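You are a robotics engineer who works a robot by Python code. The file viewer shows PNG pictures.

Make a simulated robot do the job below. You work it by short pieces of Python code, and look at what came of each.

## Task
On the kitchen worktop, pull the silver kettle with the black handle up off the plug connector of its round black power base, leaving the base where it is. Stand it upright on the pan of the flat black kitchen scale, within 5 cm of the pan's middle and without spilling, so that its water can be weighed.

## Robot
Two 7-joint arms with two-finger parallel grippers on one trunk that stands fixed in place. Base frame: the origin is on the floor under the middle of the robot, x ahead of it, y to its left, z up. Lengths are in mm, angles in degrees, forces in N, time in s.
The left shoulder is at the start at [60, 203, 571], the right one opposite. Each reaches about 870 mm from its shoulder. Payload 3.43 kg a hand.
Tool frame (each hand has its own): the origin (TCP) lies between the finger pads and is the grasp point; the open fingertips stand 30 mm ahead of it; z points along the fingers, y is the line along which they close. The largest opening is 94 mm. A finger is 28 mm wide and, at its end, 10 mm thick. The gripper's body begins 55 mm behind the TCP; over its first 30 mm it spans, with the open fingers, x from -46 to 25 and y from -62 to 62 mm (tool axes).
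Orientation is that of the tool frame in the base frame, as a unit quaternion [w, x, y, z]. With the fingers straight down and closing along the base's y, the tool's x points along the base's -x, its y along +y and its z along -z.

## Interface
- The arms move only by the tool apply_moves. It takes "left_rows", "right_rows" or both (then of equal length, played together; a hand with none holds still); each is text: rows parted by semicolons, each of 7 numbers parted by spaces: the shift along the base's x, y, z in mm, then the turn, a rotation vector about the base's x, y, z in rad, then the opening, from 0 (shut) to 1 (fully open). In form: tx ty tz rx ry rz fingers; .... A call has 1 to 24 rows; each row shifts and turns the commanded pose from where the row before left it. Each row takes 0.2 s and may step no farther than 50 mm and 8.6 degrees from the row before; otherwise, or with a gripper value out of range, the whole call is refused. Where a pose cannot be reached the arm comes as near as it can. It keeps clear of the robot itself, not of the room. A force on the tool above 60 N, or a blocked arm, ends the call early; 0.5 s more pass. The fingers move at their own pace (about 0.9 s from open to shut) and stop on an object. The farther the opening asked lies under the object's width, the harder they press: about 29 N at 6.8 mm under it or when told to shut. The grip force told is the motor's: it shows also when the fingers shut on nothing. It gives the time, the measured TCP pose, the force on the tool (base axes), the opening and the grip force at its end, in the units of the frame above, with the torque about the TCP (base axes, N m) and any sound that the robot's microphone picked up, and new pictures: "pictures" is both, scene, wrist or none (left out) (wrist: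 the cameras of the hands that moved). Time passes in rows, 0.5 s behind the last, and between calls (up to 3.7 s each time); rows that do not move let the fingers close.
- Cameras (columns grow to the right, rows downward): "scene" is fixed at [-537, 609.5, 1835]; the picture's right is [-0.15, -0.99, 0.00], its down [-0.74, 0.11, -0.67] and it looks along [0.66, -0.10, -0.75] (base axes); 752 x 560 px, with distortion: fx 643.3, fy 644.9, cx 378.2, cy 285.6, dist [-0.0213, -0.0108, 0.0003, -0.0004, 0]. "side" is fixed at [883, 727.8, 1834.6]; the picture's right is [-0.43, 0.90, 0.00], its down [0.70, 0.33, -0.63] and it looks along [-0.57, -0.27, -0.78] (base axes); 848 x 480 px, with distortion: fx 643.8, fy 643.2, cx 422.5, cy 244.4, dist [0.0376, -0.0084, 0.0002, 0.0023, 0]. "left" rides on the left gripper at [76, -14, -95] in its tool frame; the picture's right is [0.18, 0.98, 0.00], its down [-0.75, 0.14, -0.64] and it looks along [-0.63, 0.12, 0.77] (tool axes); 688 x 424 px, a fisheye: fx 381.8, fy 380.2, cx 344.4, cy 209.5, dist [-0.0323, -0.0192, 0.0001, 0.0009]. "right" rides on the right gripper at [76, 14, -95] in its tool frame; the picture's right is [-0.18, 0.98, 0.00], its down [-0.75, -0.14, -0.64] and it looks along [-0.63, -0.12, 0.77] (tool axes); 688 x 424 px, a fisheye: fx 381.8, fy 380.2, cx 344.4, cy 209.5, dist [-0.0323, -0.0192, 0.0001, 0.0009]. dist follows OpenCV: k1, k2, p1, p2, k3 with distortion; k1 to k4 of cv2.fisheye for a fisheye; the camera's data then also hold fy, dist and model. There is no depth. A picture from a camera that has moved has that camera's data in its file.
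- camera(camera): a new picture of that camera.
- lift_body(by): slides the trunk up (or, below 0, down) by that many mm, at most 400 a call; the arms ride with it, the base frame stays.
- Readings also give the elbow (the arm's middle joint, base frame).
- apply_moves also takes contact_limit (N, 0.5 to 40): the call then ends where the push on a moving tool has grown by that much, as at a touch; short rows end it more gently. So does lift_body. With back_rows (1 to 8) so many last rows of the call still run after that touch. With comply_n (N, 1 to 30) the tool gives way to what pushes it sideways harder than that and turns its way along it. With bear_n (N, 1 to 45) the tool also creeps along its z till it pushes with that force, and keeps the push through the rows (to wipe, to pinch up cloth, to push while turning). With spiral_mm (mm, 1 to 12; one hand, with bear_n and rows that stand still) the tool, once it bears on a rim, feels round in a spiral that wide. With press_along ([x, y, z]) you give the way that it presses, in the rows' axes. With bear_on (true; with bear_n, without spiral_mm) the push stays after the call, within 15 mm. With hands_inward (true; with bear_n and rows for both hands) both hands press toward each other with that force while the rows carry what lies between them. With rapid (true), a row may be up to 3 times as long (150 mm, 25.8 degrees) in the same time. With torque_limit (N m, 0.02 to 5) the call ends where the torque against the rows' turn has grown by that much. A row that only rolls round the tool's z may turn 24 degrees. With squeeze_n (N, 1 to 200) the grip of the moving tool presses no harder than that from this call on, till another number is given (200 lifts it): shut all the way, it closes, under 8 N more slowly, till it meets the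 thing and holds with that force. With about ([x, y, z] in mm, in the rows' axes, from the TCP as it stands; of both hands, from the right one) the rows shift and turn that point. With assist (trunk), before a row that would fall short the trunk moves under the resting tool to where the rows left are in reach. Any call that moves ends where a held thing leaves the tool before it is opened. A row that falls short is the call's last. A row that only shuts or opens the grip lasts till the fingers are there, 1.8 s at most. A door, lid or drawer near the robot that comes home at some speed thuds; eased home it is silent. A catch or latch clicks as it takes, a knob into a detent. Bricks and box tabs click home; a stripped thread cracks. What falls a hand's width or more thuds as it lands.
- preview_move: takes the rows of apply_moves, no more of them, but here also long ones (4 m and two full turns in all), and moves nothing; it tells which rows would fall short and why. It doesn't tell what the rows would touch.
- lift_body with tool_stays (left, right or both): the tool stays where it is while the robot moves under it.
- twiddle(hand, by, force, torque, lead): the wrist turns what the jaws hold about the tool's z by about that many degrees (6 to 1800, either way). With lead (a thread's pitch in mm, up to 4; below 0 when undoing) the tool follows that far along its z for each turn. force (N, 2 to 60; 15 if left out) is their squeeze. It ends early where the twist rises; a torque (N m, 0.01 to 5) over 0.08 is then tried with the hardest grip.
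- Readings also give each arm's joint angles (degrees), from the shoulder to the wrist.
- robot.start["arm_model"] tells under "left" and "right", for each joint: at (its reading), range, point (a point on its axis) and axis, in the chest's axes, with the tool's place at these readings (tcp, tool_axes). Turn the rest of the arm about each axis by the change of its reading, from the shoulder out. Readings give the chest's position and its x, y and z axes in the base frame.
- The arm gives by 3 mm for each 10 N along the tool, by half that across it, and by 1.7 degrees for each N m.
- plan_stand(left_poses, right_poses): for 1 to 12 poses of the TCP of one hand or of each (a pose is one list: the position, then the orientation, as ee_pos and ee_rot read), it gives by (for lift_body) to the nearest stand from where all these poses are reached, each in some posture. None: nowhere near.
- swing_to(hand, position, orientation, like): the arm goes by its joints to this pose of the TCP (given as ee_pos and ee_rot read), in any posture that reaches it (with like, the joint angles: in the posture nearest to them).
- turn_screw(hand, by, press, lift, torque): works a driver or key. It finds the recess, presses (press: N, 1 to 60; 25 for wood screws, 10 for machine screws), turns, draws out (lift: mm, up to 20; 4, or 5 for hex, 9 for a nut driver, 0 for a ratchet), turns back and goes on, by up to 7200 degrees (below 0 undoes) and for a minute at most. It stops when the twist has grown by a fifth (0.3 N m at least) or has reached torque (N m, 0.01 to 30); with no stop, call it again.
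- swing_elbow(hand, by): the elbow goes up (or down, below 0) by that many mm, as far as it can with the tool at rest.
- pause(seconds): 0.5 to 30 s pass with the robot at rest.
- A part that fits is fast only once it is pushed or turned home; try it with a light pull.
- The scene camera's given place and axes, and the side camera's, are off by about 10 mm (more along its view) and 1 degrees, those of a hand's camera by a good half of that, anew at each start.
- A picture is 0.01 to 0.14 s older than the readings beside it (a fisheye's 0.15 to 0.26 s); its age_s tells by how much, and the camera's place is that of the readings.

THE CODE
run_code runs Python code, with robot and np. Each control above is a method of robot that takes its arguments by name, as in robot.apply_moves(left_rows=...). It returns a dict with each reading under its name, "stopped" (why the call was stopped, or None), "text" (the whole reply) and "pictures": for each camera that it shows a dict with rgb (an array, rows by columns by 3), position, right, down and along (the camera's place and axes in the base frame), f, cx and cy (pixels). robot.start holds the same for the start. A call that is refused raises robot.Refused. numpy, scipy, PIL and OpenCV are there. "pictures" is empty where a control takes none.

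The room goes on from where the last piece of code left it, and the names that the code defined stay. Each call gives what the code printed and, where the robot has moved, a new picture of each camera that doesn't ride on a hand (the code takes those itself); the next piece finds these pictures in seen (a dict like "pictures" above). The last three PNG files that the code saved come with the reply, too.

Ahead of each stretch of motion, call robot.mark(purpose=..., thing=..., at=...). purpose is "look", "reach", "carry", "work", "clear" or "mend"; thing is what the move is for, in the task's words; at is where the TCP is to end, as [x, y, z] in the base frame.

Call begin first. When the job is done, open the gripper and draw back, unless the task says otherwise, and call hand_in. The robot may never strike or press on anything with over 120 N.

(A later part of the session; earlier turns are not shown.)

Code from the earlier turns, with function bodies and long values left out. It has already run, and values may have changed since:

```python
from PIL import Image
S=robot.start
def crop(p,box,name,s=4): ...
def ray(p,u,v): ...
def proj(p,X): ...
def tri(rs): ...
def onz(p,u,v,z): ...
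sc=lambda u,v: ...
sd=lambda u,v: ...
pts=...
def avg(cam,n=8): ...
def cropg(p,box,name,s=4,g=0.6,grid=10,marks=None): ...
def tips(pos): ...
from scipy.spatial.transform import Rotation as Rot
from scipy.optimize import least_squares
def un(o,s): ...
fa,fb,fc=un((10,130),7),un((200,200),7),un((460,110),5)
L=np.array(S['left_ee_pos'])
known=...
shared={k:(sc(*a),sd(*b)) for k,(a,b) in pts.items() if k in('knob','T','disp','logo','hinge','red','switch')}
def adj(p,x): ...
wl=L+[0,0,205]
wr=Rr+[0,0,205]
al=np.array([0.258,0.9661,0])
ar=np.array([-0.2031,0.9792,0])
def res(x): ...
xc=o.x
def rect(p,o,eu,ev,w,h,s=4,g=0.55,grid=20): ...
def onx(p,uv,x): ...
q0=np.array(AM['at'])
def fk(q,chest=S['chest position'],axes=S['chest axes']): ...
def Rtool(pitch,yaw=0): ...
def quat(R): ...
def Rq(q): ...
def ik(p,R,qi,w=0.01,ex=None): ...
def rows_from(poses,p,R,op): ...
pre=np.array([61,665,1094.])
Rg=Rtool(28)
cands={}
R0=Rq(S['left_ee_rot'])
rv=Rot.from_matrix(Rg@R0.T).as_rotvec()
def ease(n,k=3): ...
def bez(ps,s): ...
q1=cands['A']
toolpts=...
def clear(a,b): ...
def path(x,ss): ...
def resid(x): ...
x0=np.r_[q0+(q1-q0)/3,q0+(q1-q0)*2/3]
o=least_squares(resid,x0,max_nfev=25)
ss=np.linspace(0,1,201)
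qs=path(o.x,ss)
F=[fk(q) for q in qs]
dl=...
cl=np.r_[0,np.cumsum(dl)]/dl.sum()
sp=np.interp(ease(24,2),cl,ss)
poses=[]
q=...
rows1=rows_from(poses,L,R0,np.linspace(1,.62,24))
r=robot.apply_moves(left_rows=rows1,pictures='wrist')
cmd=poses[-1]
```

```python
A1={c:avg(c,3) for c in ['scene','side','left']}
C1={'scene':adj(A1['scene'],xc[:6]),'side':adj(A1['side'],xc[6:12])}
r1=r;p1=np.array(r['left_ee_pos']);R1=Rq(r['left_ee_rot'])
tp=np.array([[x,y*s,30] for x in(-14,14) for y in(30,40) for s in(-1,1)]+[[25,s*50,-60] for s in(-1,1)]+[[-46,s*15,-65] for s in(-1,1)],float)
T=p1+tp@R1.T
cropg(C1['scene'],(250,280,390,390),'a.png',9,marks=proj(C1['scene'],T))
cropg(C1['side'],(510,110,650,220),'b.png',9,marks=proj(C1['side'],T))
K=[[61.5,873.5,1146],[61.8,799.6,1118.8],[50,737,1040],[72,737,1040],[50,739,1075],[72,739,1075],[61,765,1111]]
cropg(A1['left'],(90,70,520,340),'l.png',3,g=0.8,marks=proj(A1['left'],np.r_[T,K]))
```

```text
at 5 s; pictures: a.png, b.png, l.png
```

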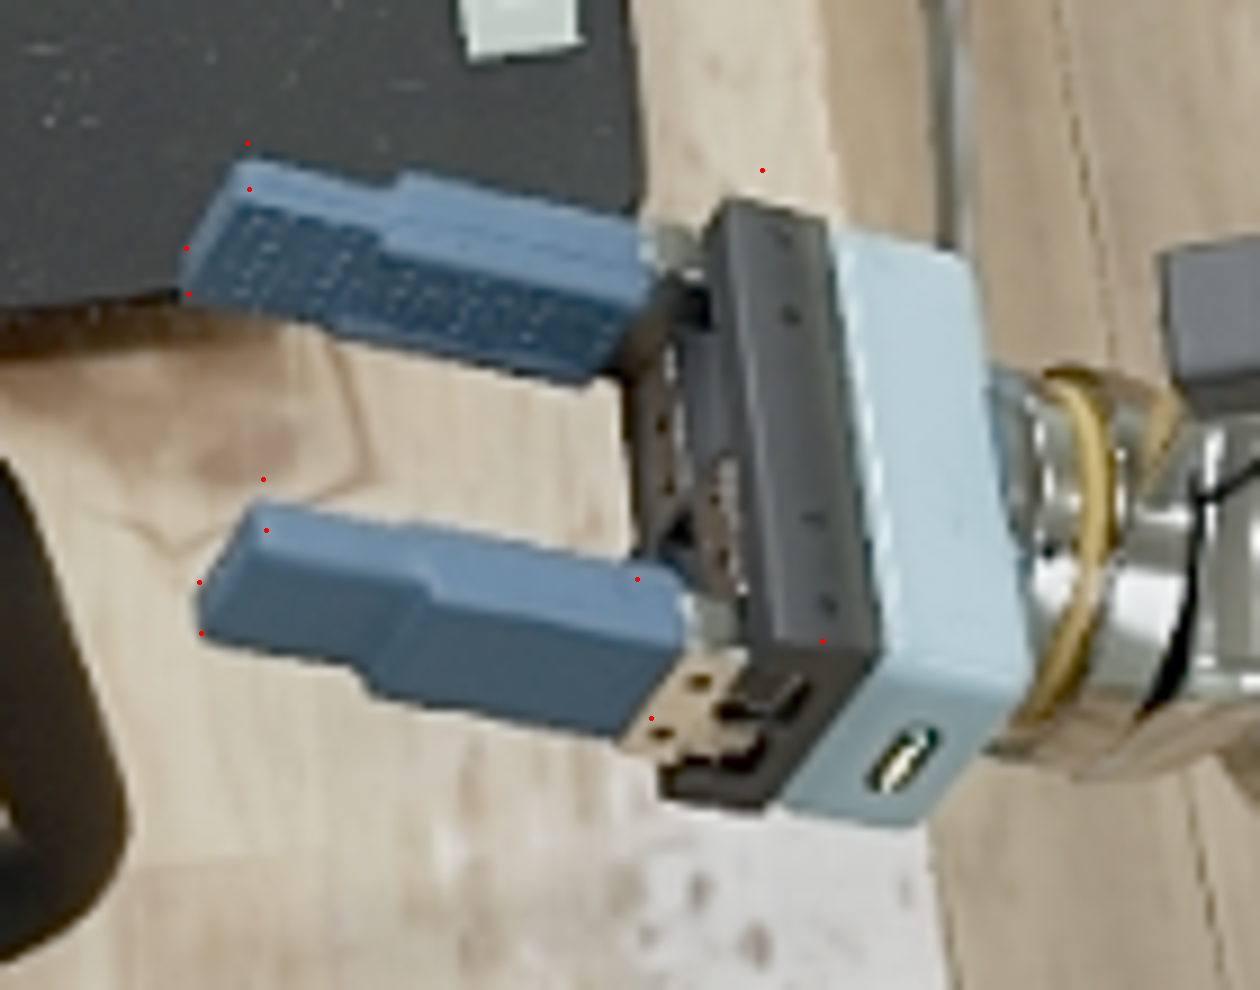

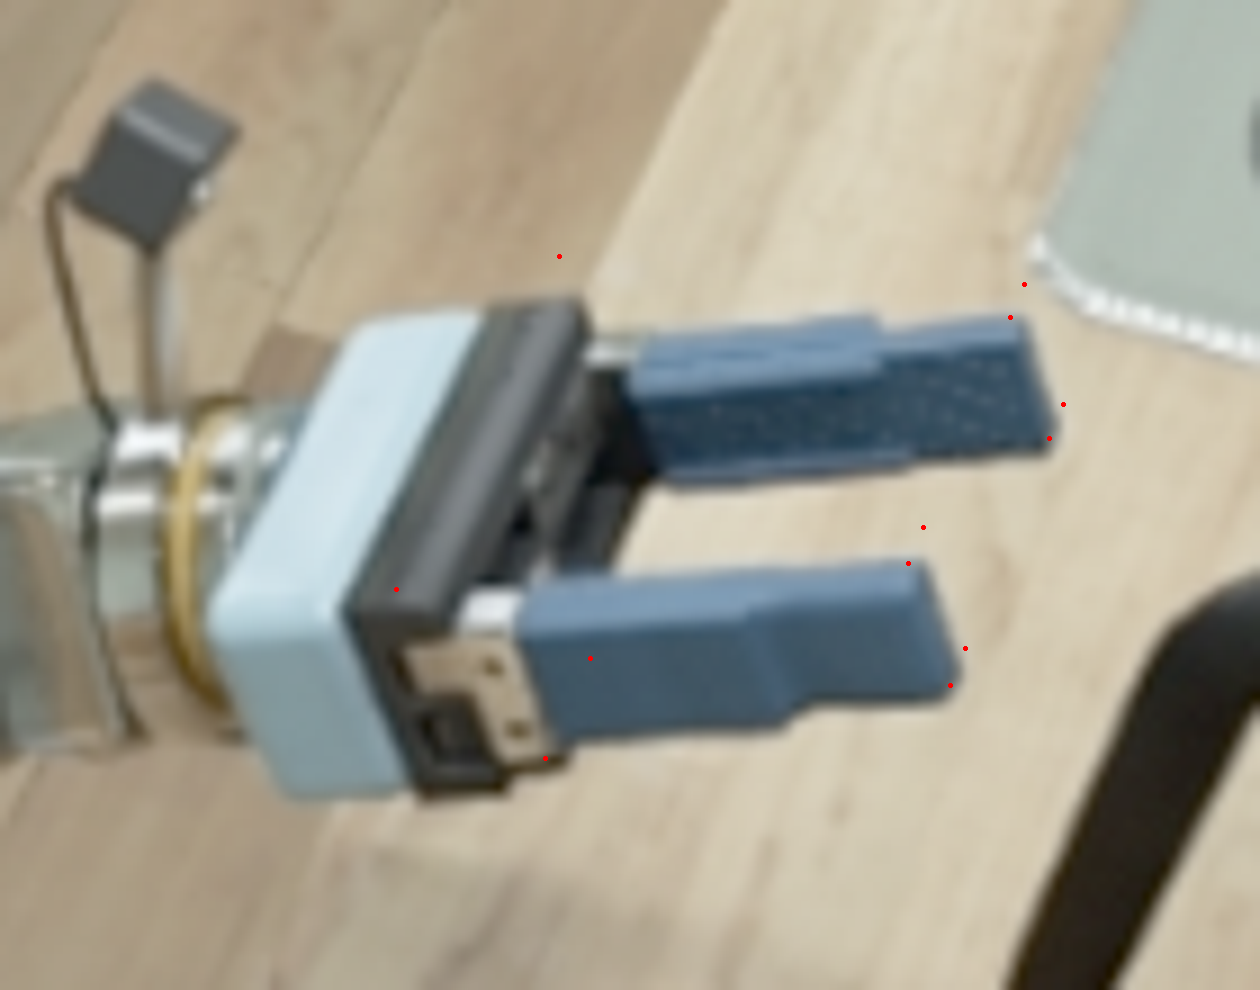

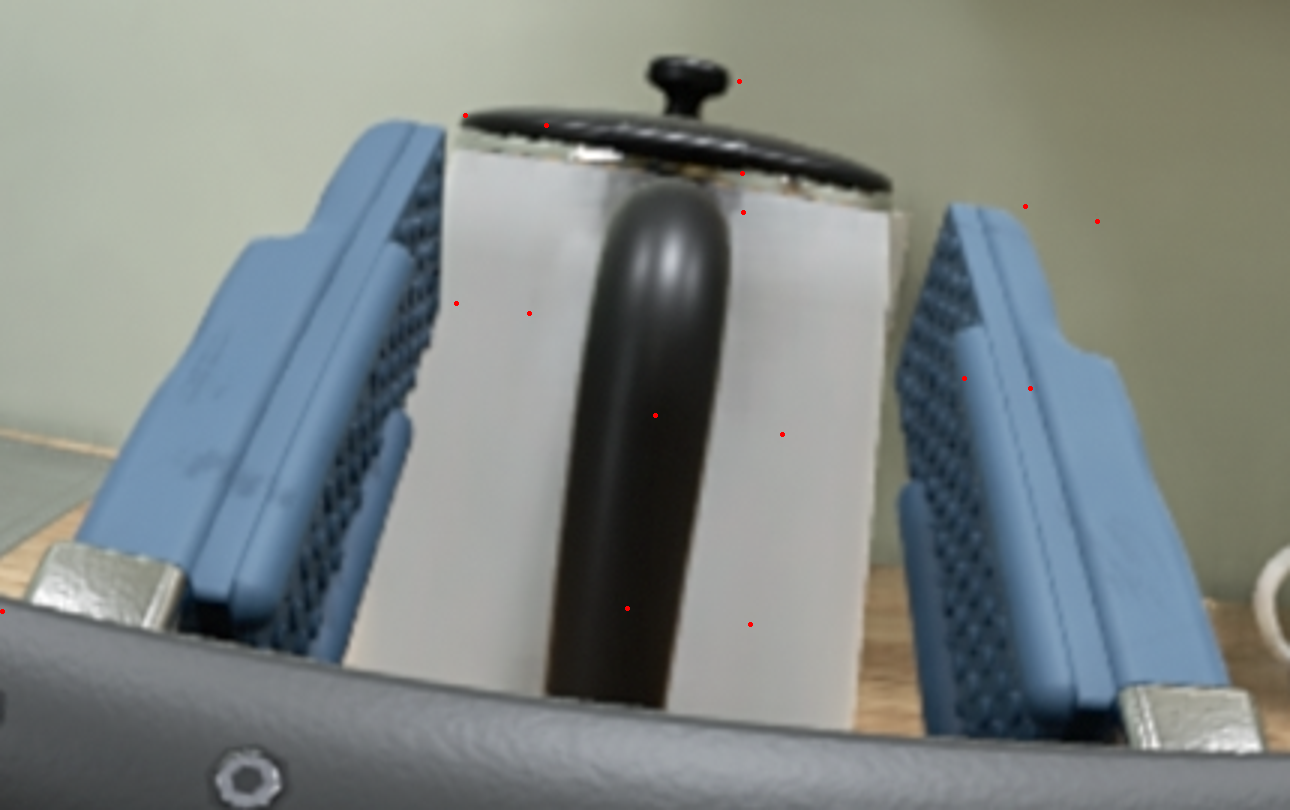

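```python
ga,gb,gl=un((250,280),9),un((510,110),9),un((90,70),3)
W=lambda v:p1+R1@np.array(v,float)
def cams(x): return {'scene':adj(A1['scene'],x[:6]),'side':adj(A1['side'],x[6:12]),'left':adj(A1['left'],x[13:19])}
sh3={'knob':gl(689,58),'hinge':gl(676,160)}
def res2(x):
    Cc=cams(x);h=x[12];hw,yi,ry,rx,rz=x[19:24];yo=yi+9.5
    kn=[('scene',[hw,yo,30],ga(246,157)),('scene',[hw,yi,30],ga(242,199)),('scene',[-hw,yi,30],ga(180,302)),('scene',[hw,-yi,30],ga(256,499)),('scene',[-hw,-yo,30],ga(198,641)),
        ('side',[hw,-yo,30],gb(1027,312)),('side',[-hw,-yi,30],gb(1054,454)),('side',[hw,yi,30],gb(927,561)),('side',[-hw,yo,30],gb(956,703)),
        ('scene',[rx,ry,rz],ga(730,196)),('scene',[-rx,-ry,rz],ga(659,798)),('side',[rx,-ry,rz],gb(583,296)),('side',[-rx,ry,rz],gb(507,796)),
        ('left',[hw,-yi,30],gl(446,128)),('left',[hw,yi,30],gl(950,204)),('left',[-hw,yi,30],gl(897,375))]
    r=[]
    for c,X,uv in kn: r+=list((proj(Cc[c],W(X))[0]-uv)/(2 if c=='left' else .4))
    for c,X,uv in known+[('side',wr+h*ar,fa(424,261)),('scene',wr+h*ar,fc(1203,204)),('side',wl+h*al,fb(433,370))]: r+=list((proj(Cc[c],X)[0]-uv)/1.0)
    for k,(a,b) in shared.items():
        ob=[('scene',a),('side',b)]+([('left',sh3[k])] if k in sh3 else [])
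        X,_=tri([ray(Cc[c],*u) for c,u in ob])
        for c,u in ob: r+=list((proj(Cc[c],X)[0]-u)/(2 if c=='left' else .5))
    r+=list(x[0:3]/10)+list(x[3:6]/0.8)+list(x[6:9]/10)+list(x[9:12]/0.8)+list(x[13:16]/6)+list(x[16:19]/.6)
    return np.array(r)
o2=least_squares(res2,np.r_[xc,np.zeros(6),13,31,47,25,-55],jac='3-point');x2=o2.x;print(x2,o2.cost)
C1=cams(x2)
for k,(a,b) in pts.items():
    print(k,*tri([ray(C1['scene'],*sc(*a)),ray(C1['side'],*sd(*b))]))
def ony(p,uv,y):
    o,d=ray(p,*uv); return o+d*(y-o[1])/d[1]
for a,b,y in [((603,250),(730,268),752),((579,380),(716,400),740),((563,530),(690,550),737),((548,680),(667,697),735)]: print(ony(C1['left'],gl(*a),y),ony(C1['left'],gl(*b),y))
for yy in(12,15,20): print('block',R1.T@(onx(C1['side'],gb(566,764),p1[0]+yy)-p1))
Image.fromarray(np.hstack([rect(C1[c],[59.5,700,1160],[0,1,0],[0,0,-1],160,260,4) for c in ('scene','side')])).save('a.png')
```

```text
[ -1.66   8.93  12.83   0.34   0.15   0.67   6.16   1.03  10.61   0.03
  -0.07   0.08  36.88   9.26   2.78   0.79   0.23   0.11  -0.74  13.27
  30.74  46.49  23.53 -55.36] 16.76185912350908
knob [  59.89  871.87 1150.93] [0.3, 0.3]
T [373.97 642.78 927.87] [0.1, 0.1]
disp [322.46 643.36 923.1 ] [0.2, 0.2]
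logo [318.97 818.99 927.51] [0.6, 0.6]
hinge [  60.36  797.97 1123.35] [0.4, 0.4]
red [248.94 959.11 962.89] [0.3, 0.3]
htop_root [  59.12  798.14 1104.41] [0.2, 0.2]
hbot_root [ 59.14 781.95 961.6 ] [0.6, 0.6]
hcorner_top [  60.72  739.37 1091.34] [0.0, 0.0]
hcorner_bot [ 57.73 736.29 982.94] [0.4, 0.4]
switch [-42.26 787.16 948.77] [0.0, 0.0]
[  48.32  752.   1102.64] [  70.97  752.   1102.81]
[  47.85  740.   1081.17] [  71.23  740.   1081.1 ]
[  48.55  737.   1055.5 ] [  70.6  737.  1055. ]
[  49.    735.   1027.79] [  70.37  735.   1027.45]
block [-45.21  11.76 -61.92]
block [-42.73  14.78 -60.2 ]
block [-38.59  19.79 -57.32]
at 5 s; pictures: a.png
```

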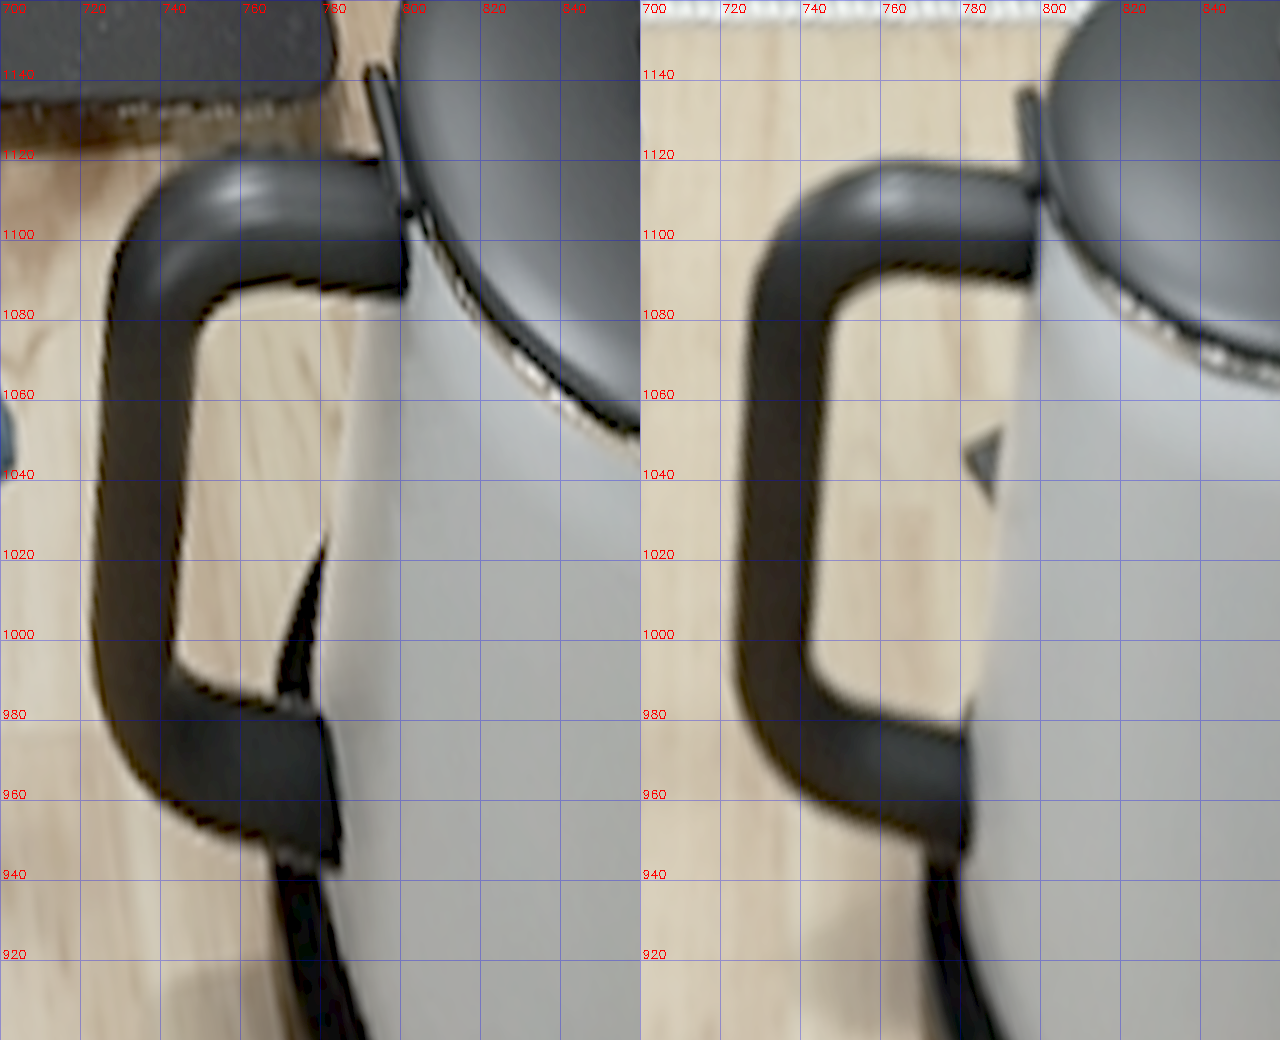

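```python
def go(poses,op,**kw):
    global cmd
    rows=rows_from(poses,cmd[0],cmd[1],op)
    r=robot.apply_moves(left_rows=rows,**kw);cmd=poses[-1]
    print('\n'.join(l for l in r['text'].split('\n') if not l.startswith(('right','chest axes'))));return r
def line(p,R,n,k=2):
    rv=Rot.from_matrix(R@cmd[1].T).as_rotvec()
    return [(cmd[0]+(np.array(p)-cmd[0])*s,Rot.from_rotvec(rv*s).as_matrix()@cmd[1]) for s in ease(n,k)]
print(robot.preview_move(left_rows='0 90 0 0 0 0 0.5; 0 0 50 0.04 0 0 0; 260 -115 0 0 0 0 0; 0 0 -55 0 0 0 0; 0 -100 20 0 0 0 1')['text'])
robot.mark(purpose='reach',thing='black handle of the silver kettle',at=[60,755,1094])
r=go(line([60.5,754.7,1094],Rg,8,3),np.linspace(.6,.42,8),pictures='wrist')
def look():
    return {'scene':adj(avg('scene',2),x2[:6]),'side':adj(avg('side',2),x2[6:12]),'left':avg('left',1)}
C2=look()
cropg(C2['scene'],(170,280,330,420),'a.png',7,g=0.5)
cropg(C2['side'],(570,130,730,270),'b.png',7,g=0.5)
cropg(C2['left'],(0,0,688,424),'l.png',2,g=0.8)
```

```text
every row is in reach
clock: 8.6
left_ee_pos: [59.2, 754.7, 1094.9]
left_ee_rot: [0.606, -0.366, -0.365, -0.604]
left_wrist_force: [-0.3, -1.0, -0.5]
left_torque: [-0.02, -0.03, 0.0]
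left_opening: 38.7
left_gripper_force: 0.0
left_joint angles: [-18.9, -38.1, -34.2, 75.2, -146.2, 40.8, -107.6]
left_elbow: [-108.2, 375.2, 814.0]
left joints allow a turn about the tool's z of: [140.0, -320.0]
trunk travel left (down, up): [-126.0, 124.0]
chest position: [1.1, 0.3, 569.0]
at 9 s; pictures: scene, side, a.png, b.png, l.png
```

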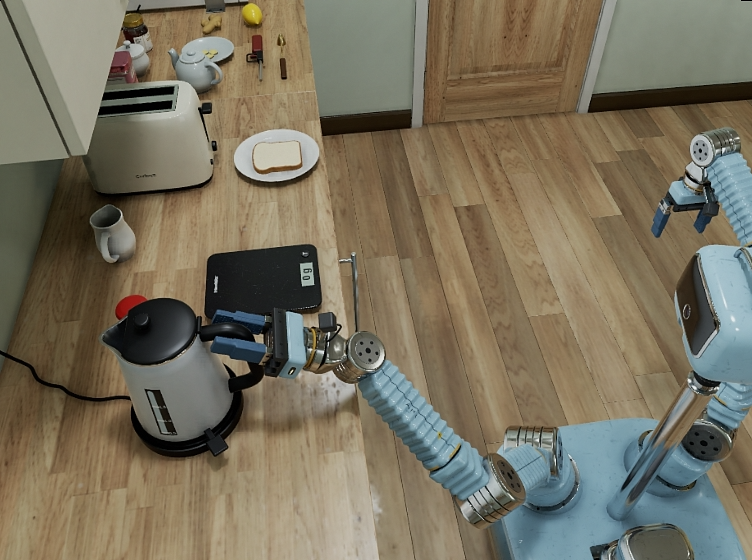

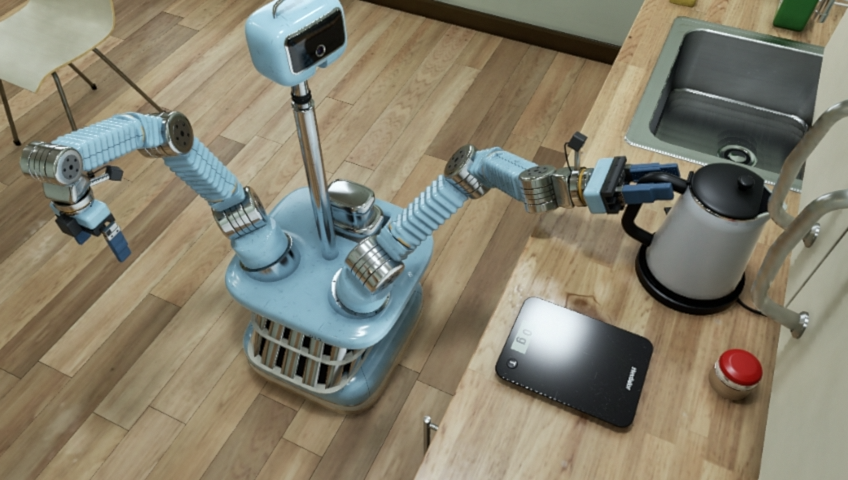

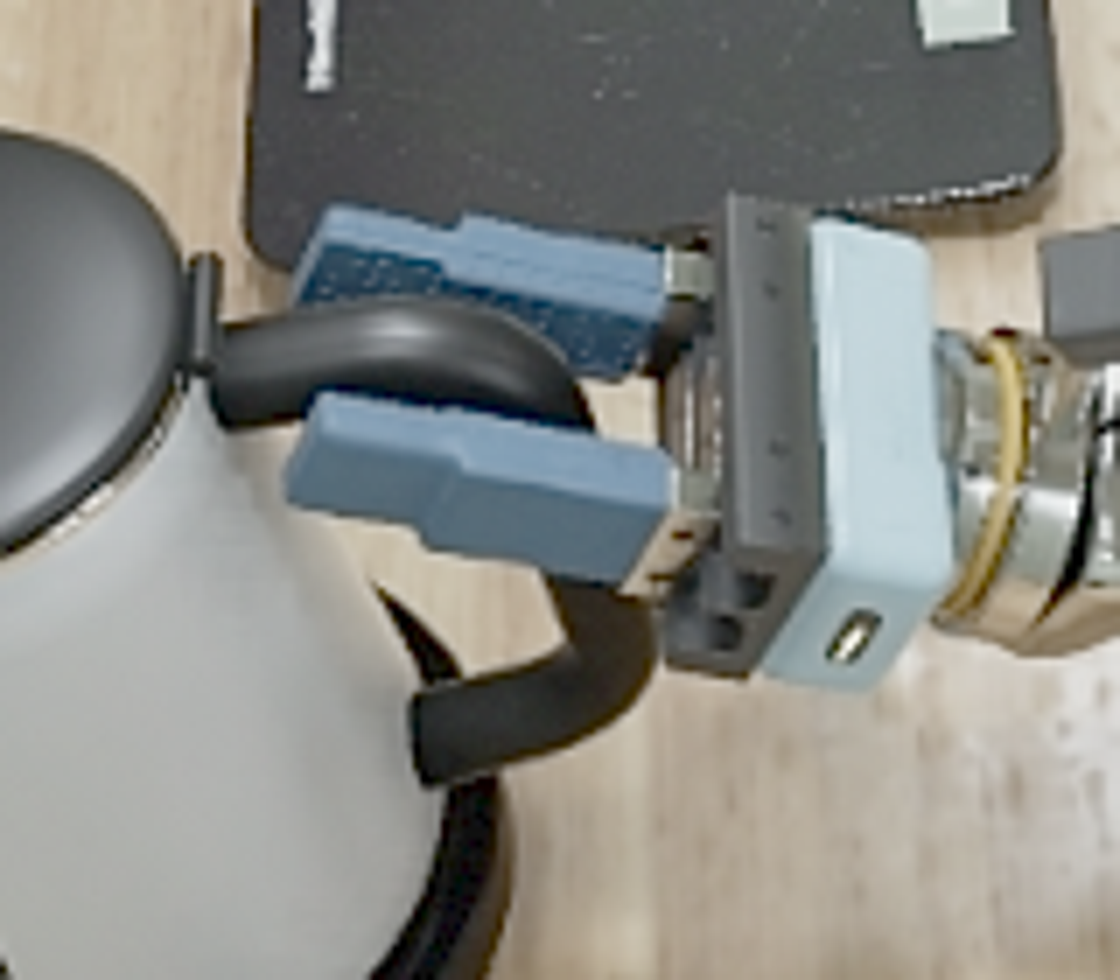

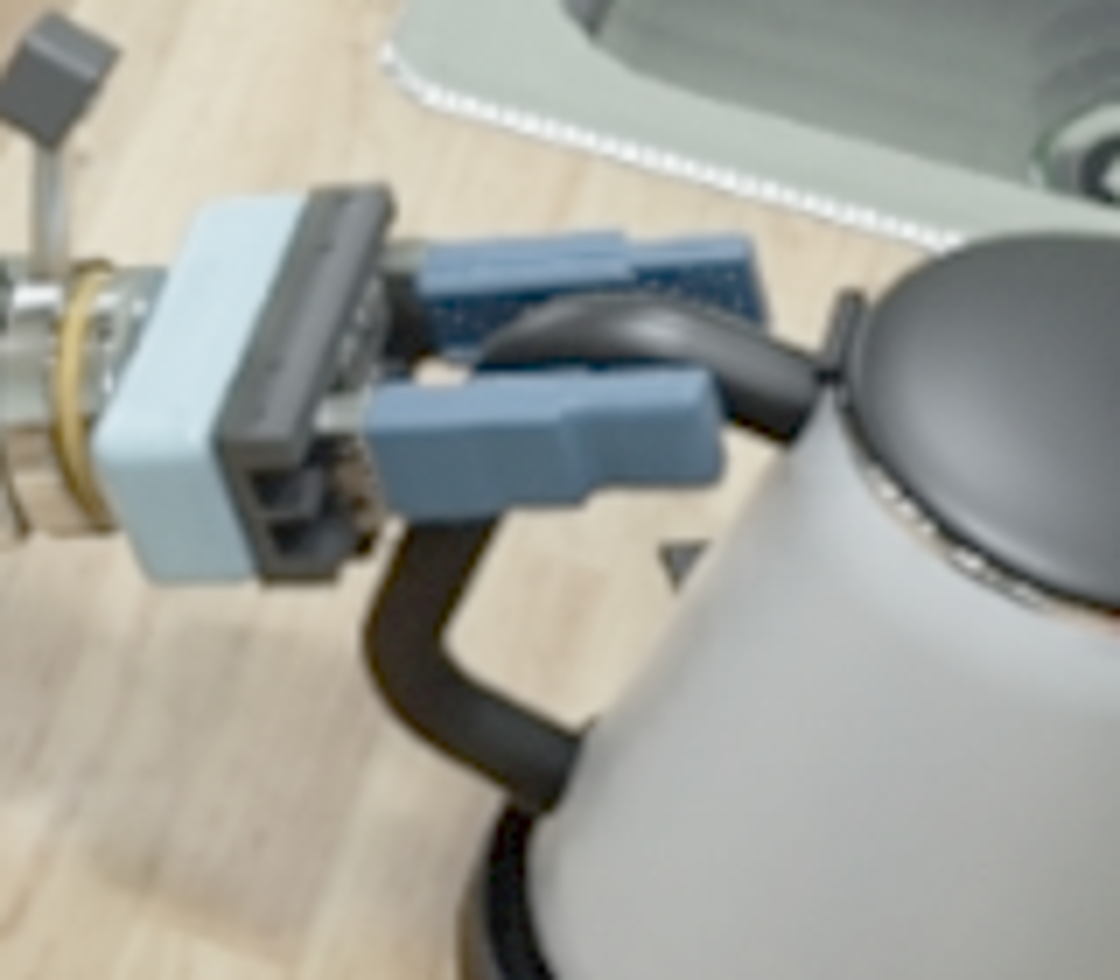

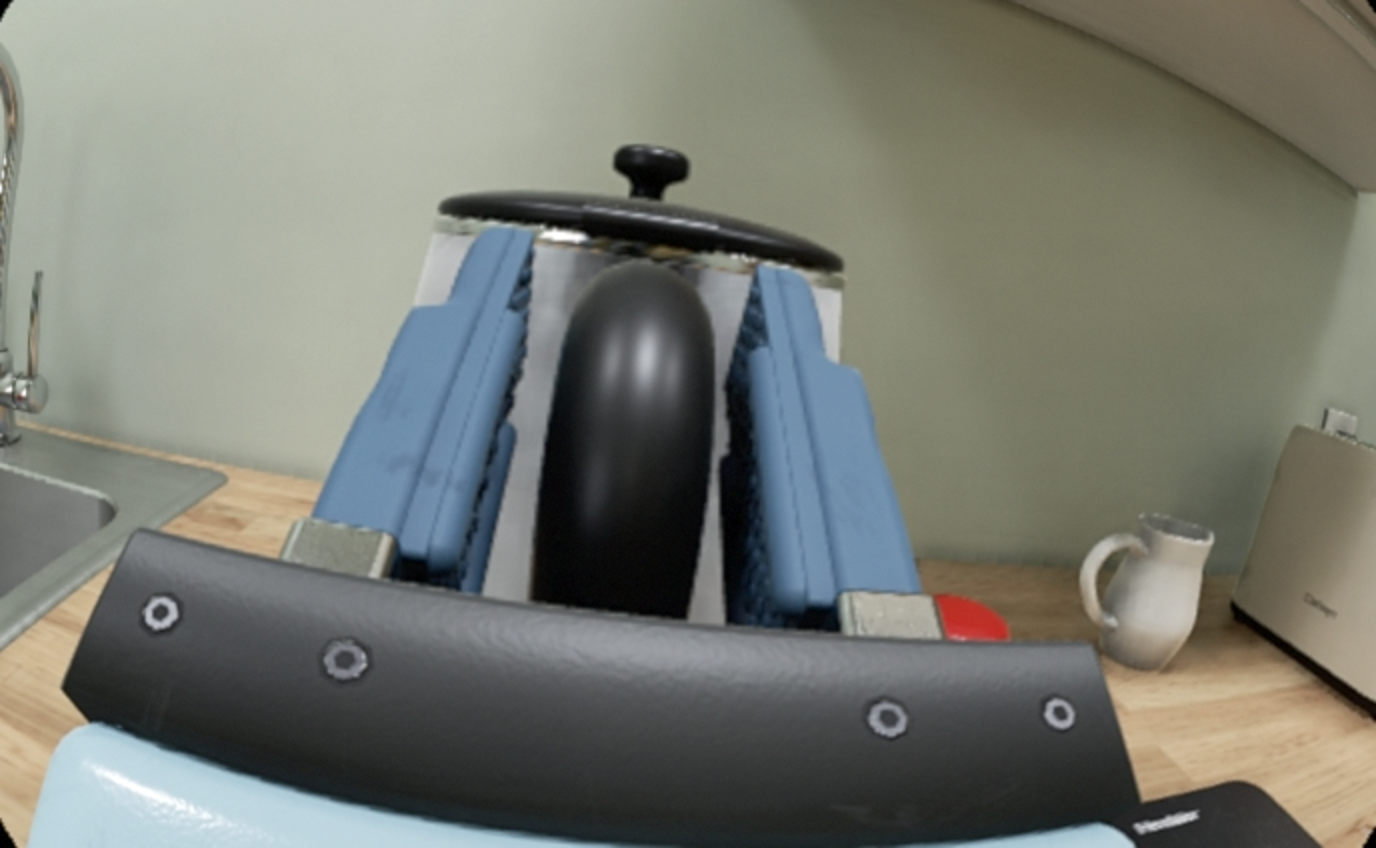

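```python
robot.mark(purpose='reach',thing='black handle of the silver kettle',at=[60,757,1094])
g=np.array([60.9,757.2,1093.])
r=go([(g,Rg)]*5,[.42,0,0,0,0],pictures='wrist')
rg=r
C2=look()
cropg(C2['scene'],(80,260,340,470),'a.png',4,g=0.6)
cropg(C2['side'],(560,120,800,330),'b.png',4,g=0.6)
cropg(C2['left'],(0,0,688,424),'l.png',2,g=0.8)
```

```text
clock: 9.9
left_ee_pos: [59.1, 756.0, 1094.8]
left_ee_rot: [0.606, -0.367, -0.365, -0.604]
left_wrist_force: [-0.6, -1.7, 1.5]
left_mean force: [0.41, -1.46, 1.96]
left_torque: [-0.04, 0.09, 0.05]
left_opening: 27.7
left_gripper_force: 28.7
left_joint angles: [-19.0, -38.0, -34.6, 75.0, -146.1, 40.5, -107.6]
left_elbow: [-112.5, 378.2, 814.2]
left joints allow a turn about the tool's z of: [140.0, -320.0]
trunk travel left (down, up): [-126.0, 124.0]
chest position: [1.1, 0.1, 569.0]
at 10 s; pictures: scene, side, a.png, b.png, l.png
```

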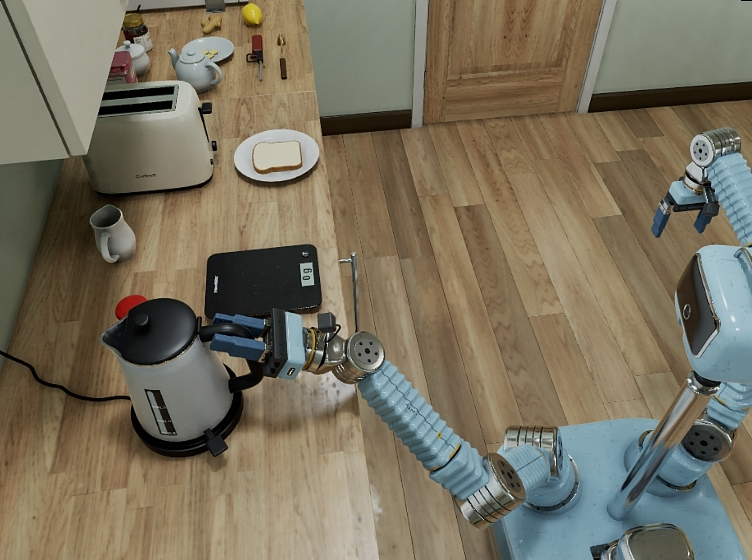

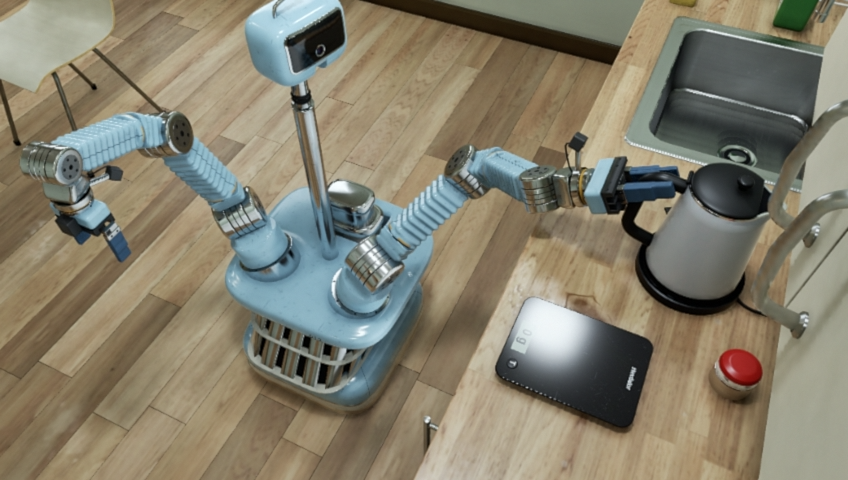

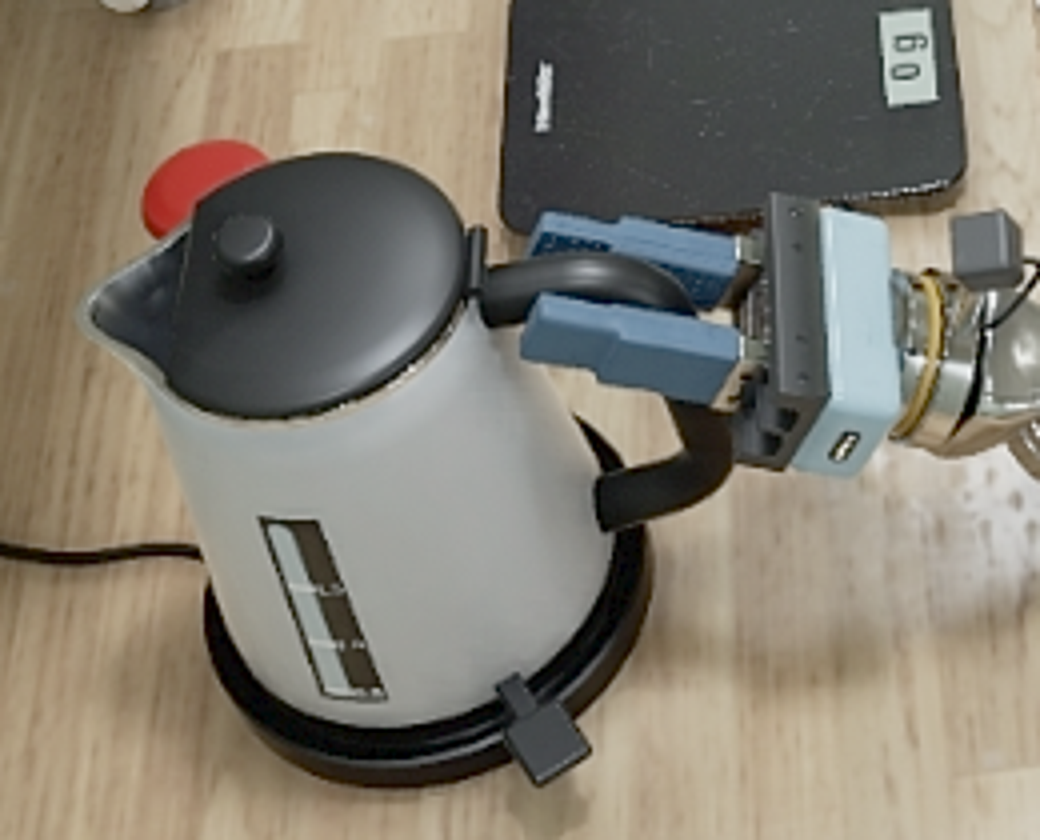

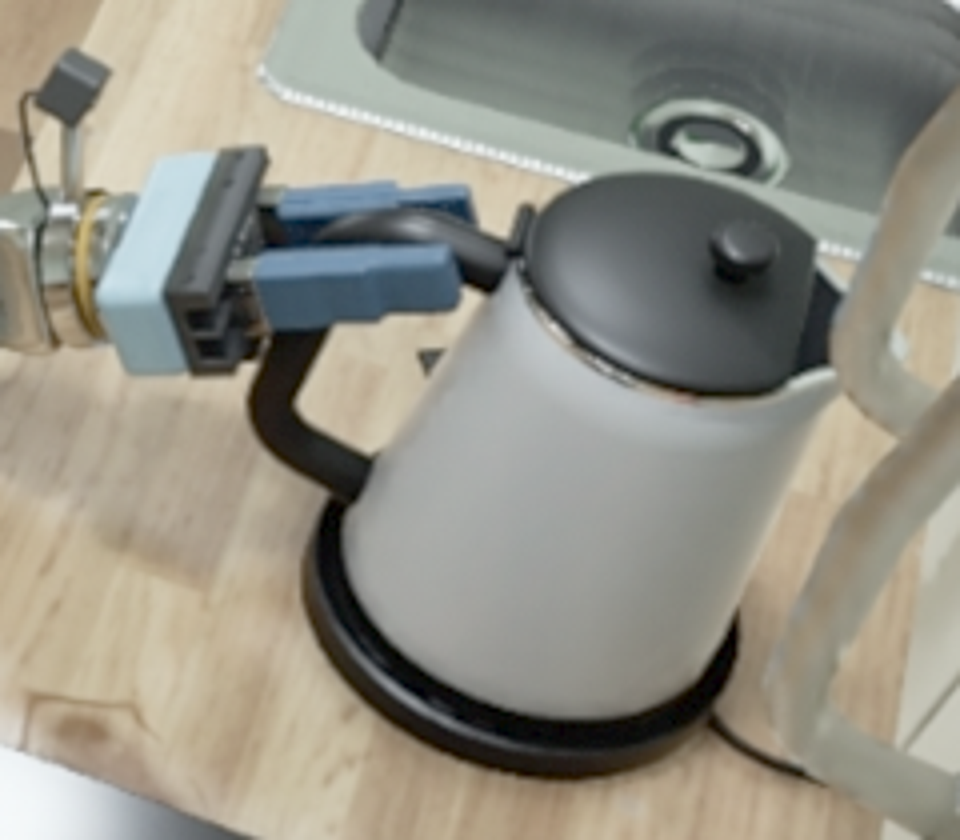

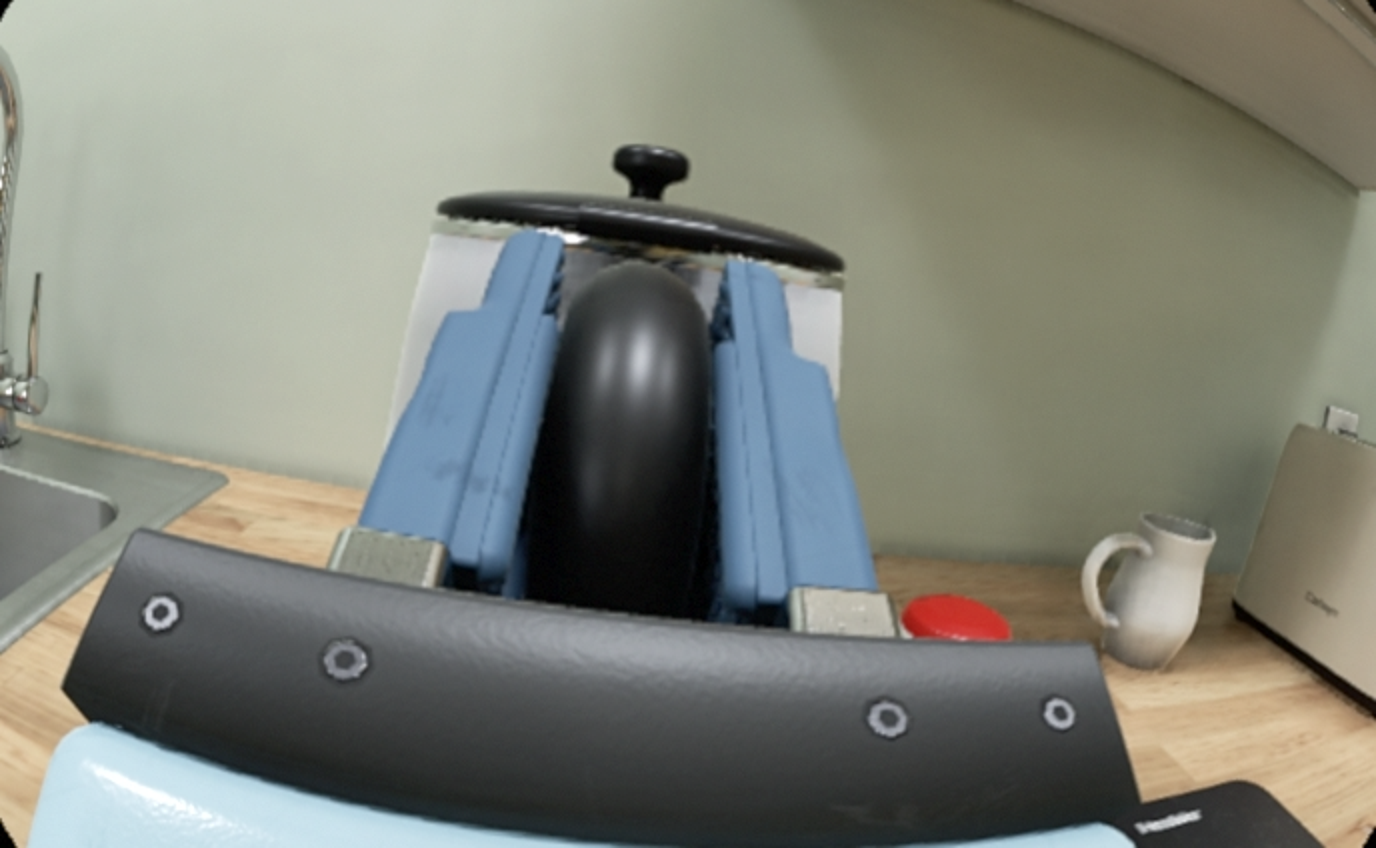

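```python
robot.mark(purpose='work',thing='silver kettle, up off the plug connector of its power base',at=[60,757,1111])
ps=[(g+[0,0,dz],Rtool(28+dp)) for dz,dp in [(2,.4),(4.5,1.1),(7,1.7),(10,2),(13,2),(16,2),(18,2)]]
r=go(ps,0,pictures='wrist')
C3=look()
cropg(C3['scene'],(80,260,340,470),'a.png',4,g=0.6)
cropg(C3['side'],(560,120,800,330),'b.png',4,g=0.6)
cropg(C3['left'],(0,0,688,424),'l.png',2,g=0.8)
```

```text
clock: 11.8
left_ee_pos: [59.9, 756.9, 1109.7]
left_ee_rot: [0.61, -0.357, -0.359, -0.609]
left_wrist_force: [0.4, 0.7, -15.1]
left_torque: [-1.22, 0.0, -0.06]
left_opening: 27.4
left_gripper_force: 28.7
left_joint angles: [-19.7, -36.1, -35.2, 71.5, -146.4, 38.9, -107.2]
left_elbow: [-102.6, 378.5, 820.1]
left joints allow a turn about the tool's z of: [140.0, -320.0]
trunk travel left (down, up): [-126.0, 124.0]
chest position: [1.1, 1.7, 570.1]
at 12 s; pictures: scene, side, a.png, b.png, l.png
```

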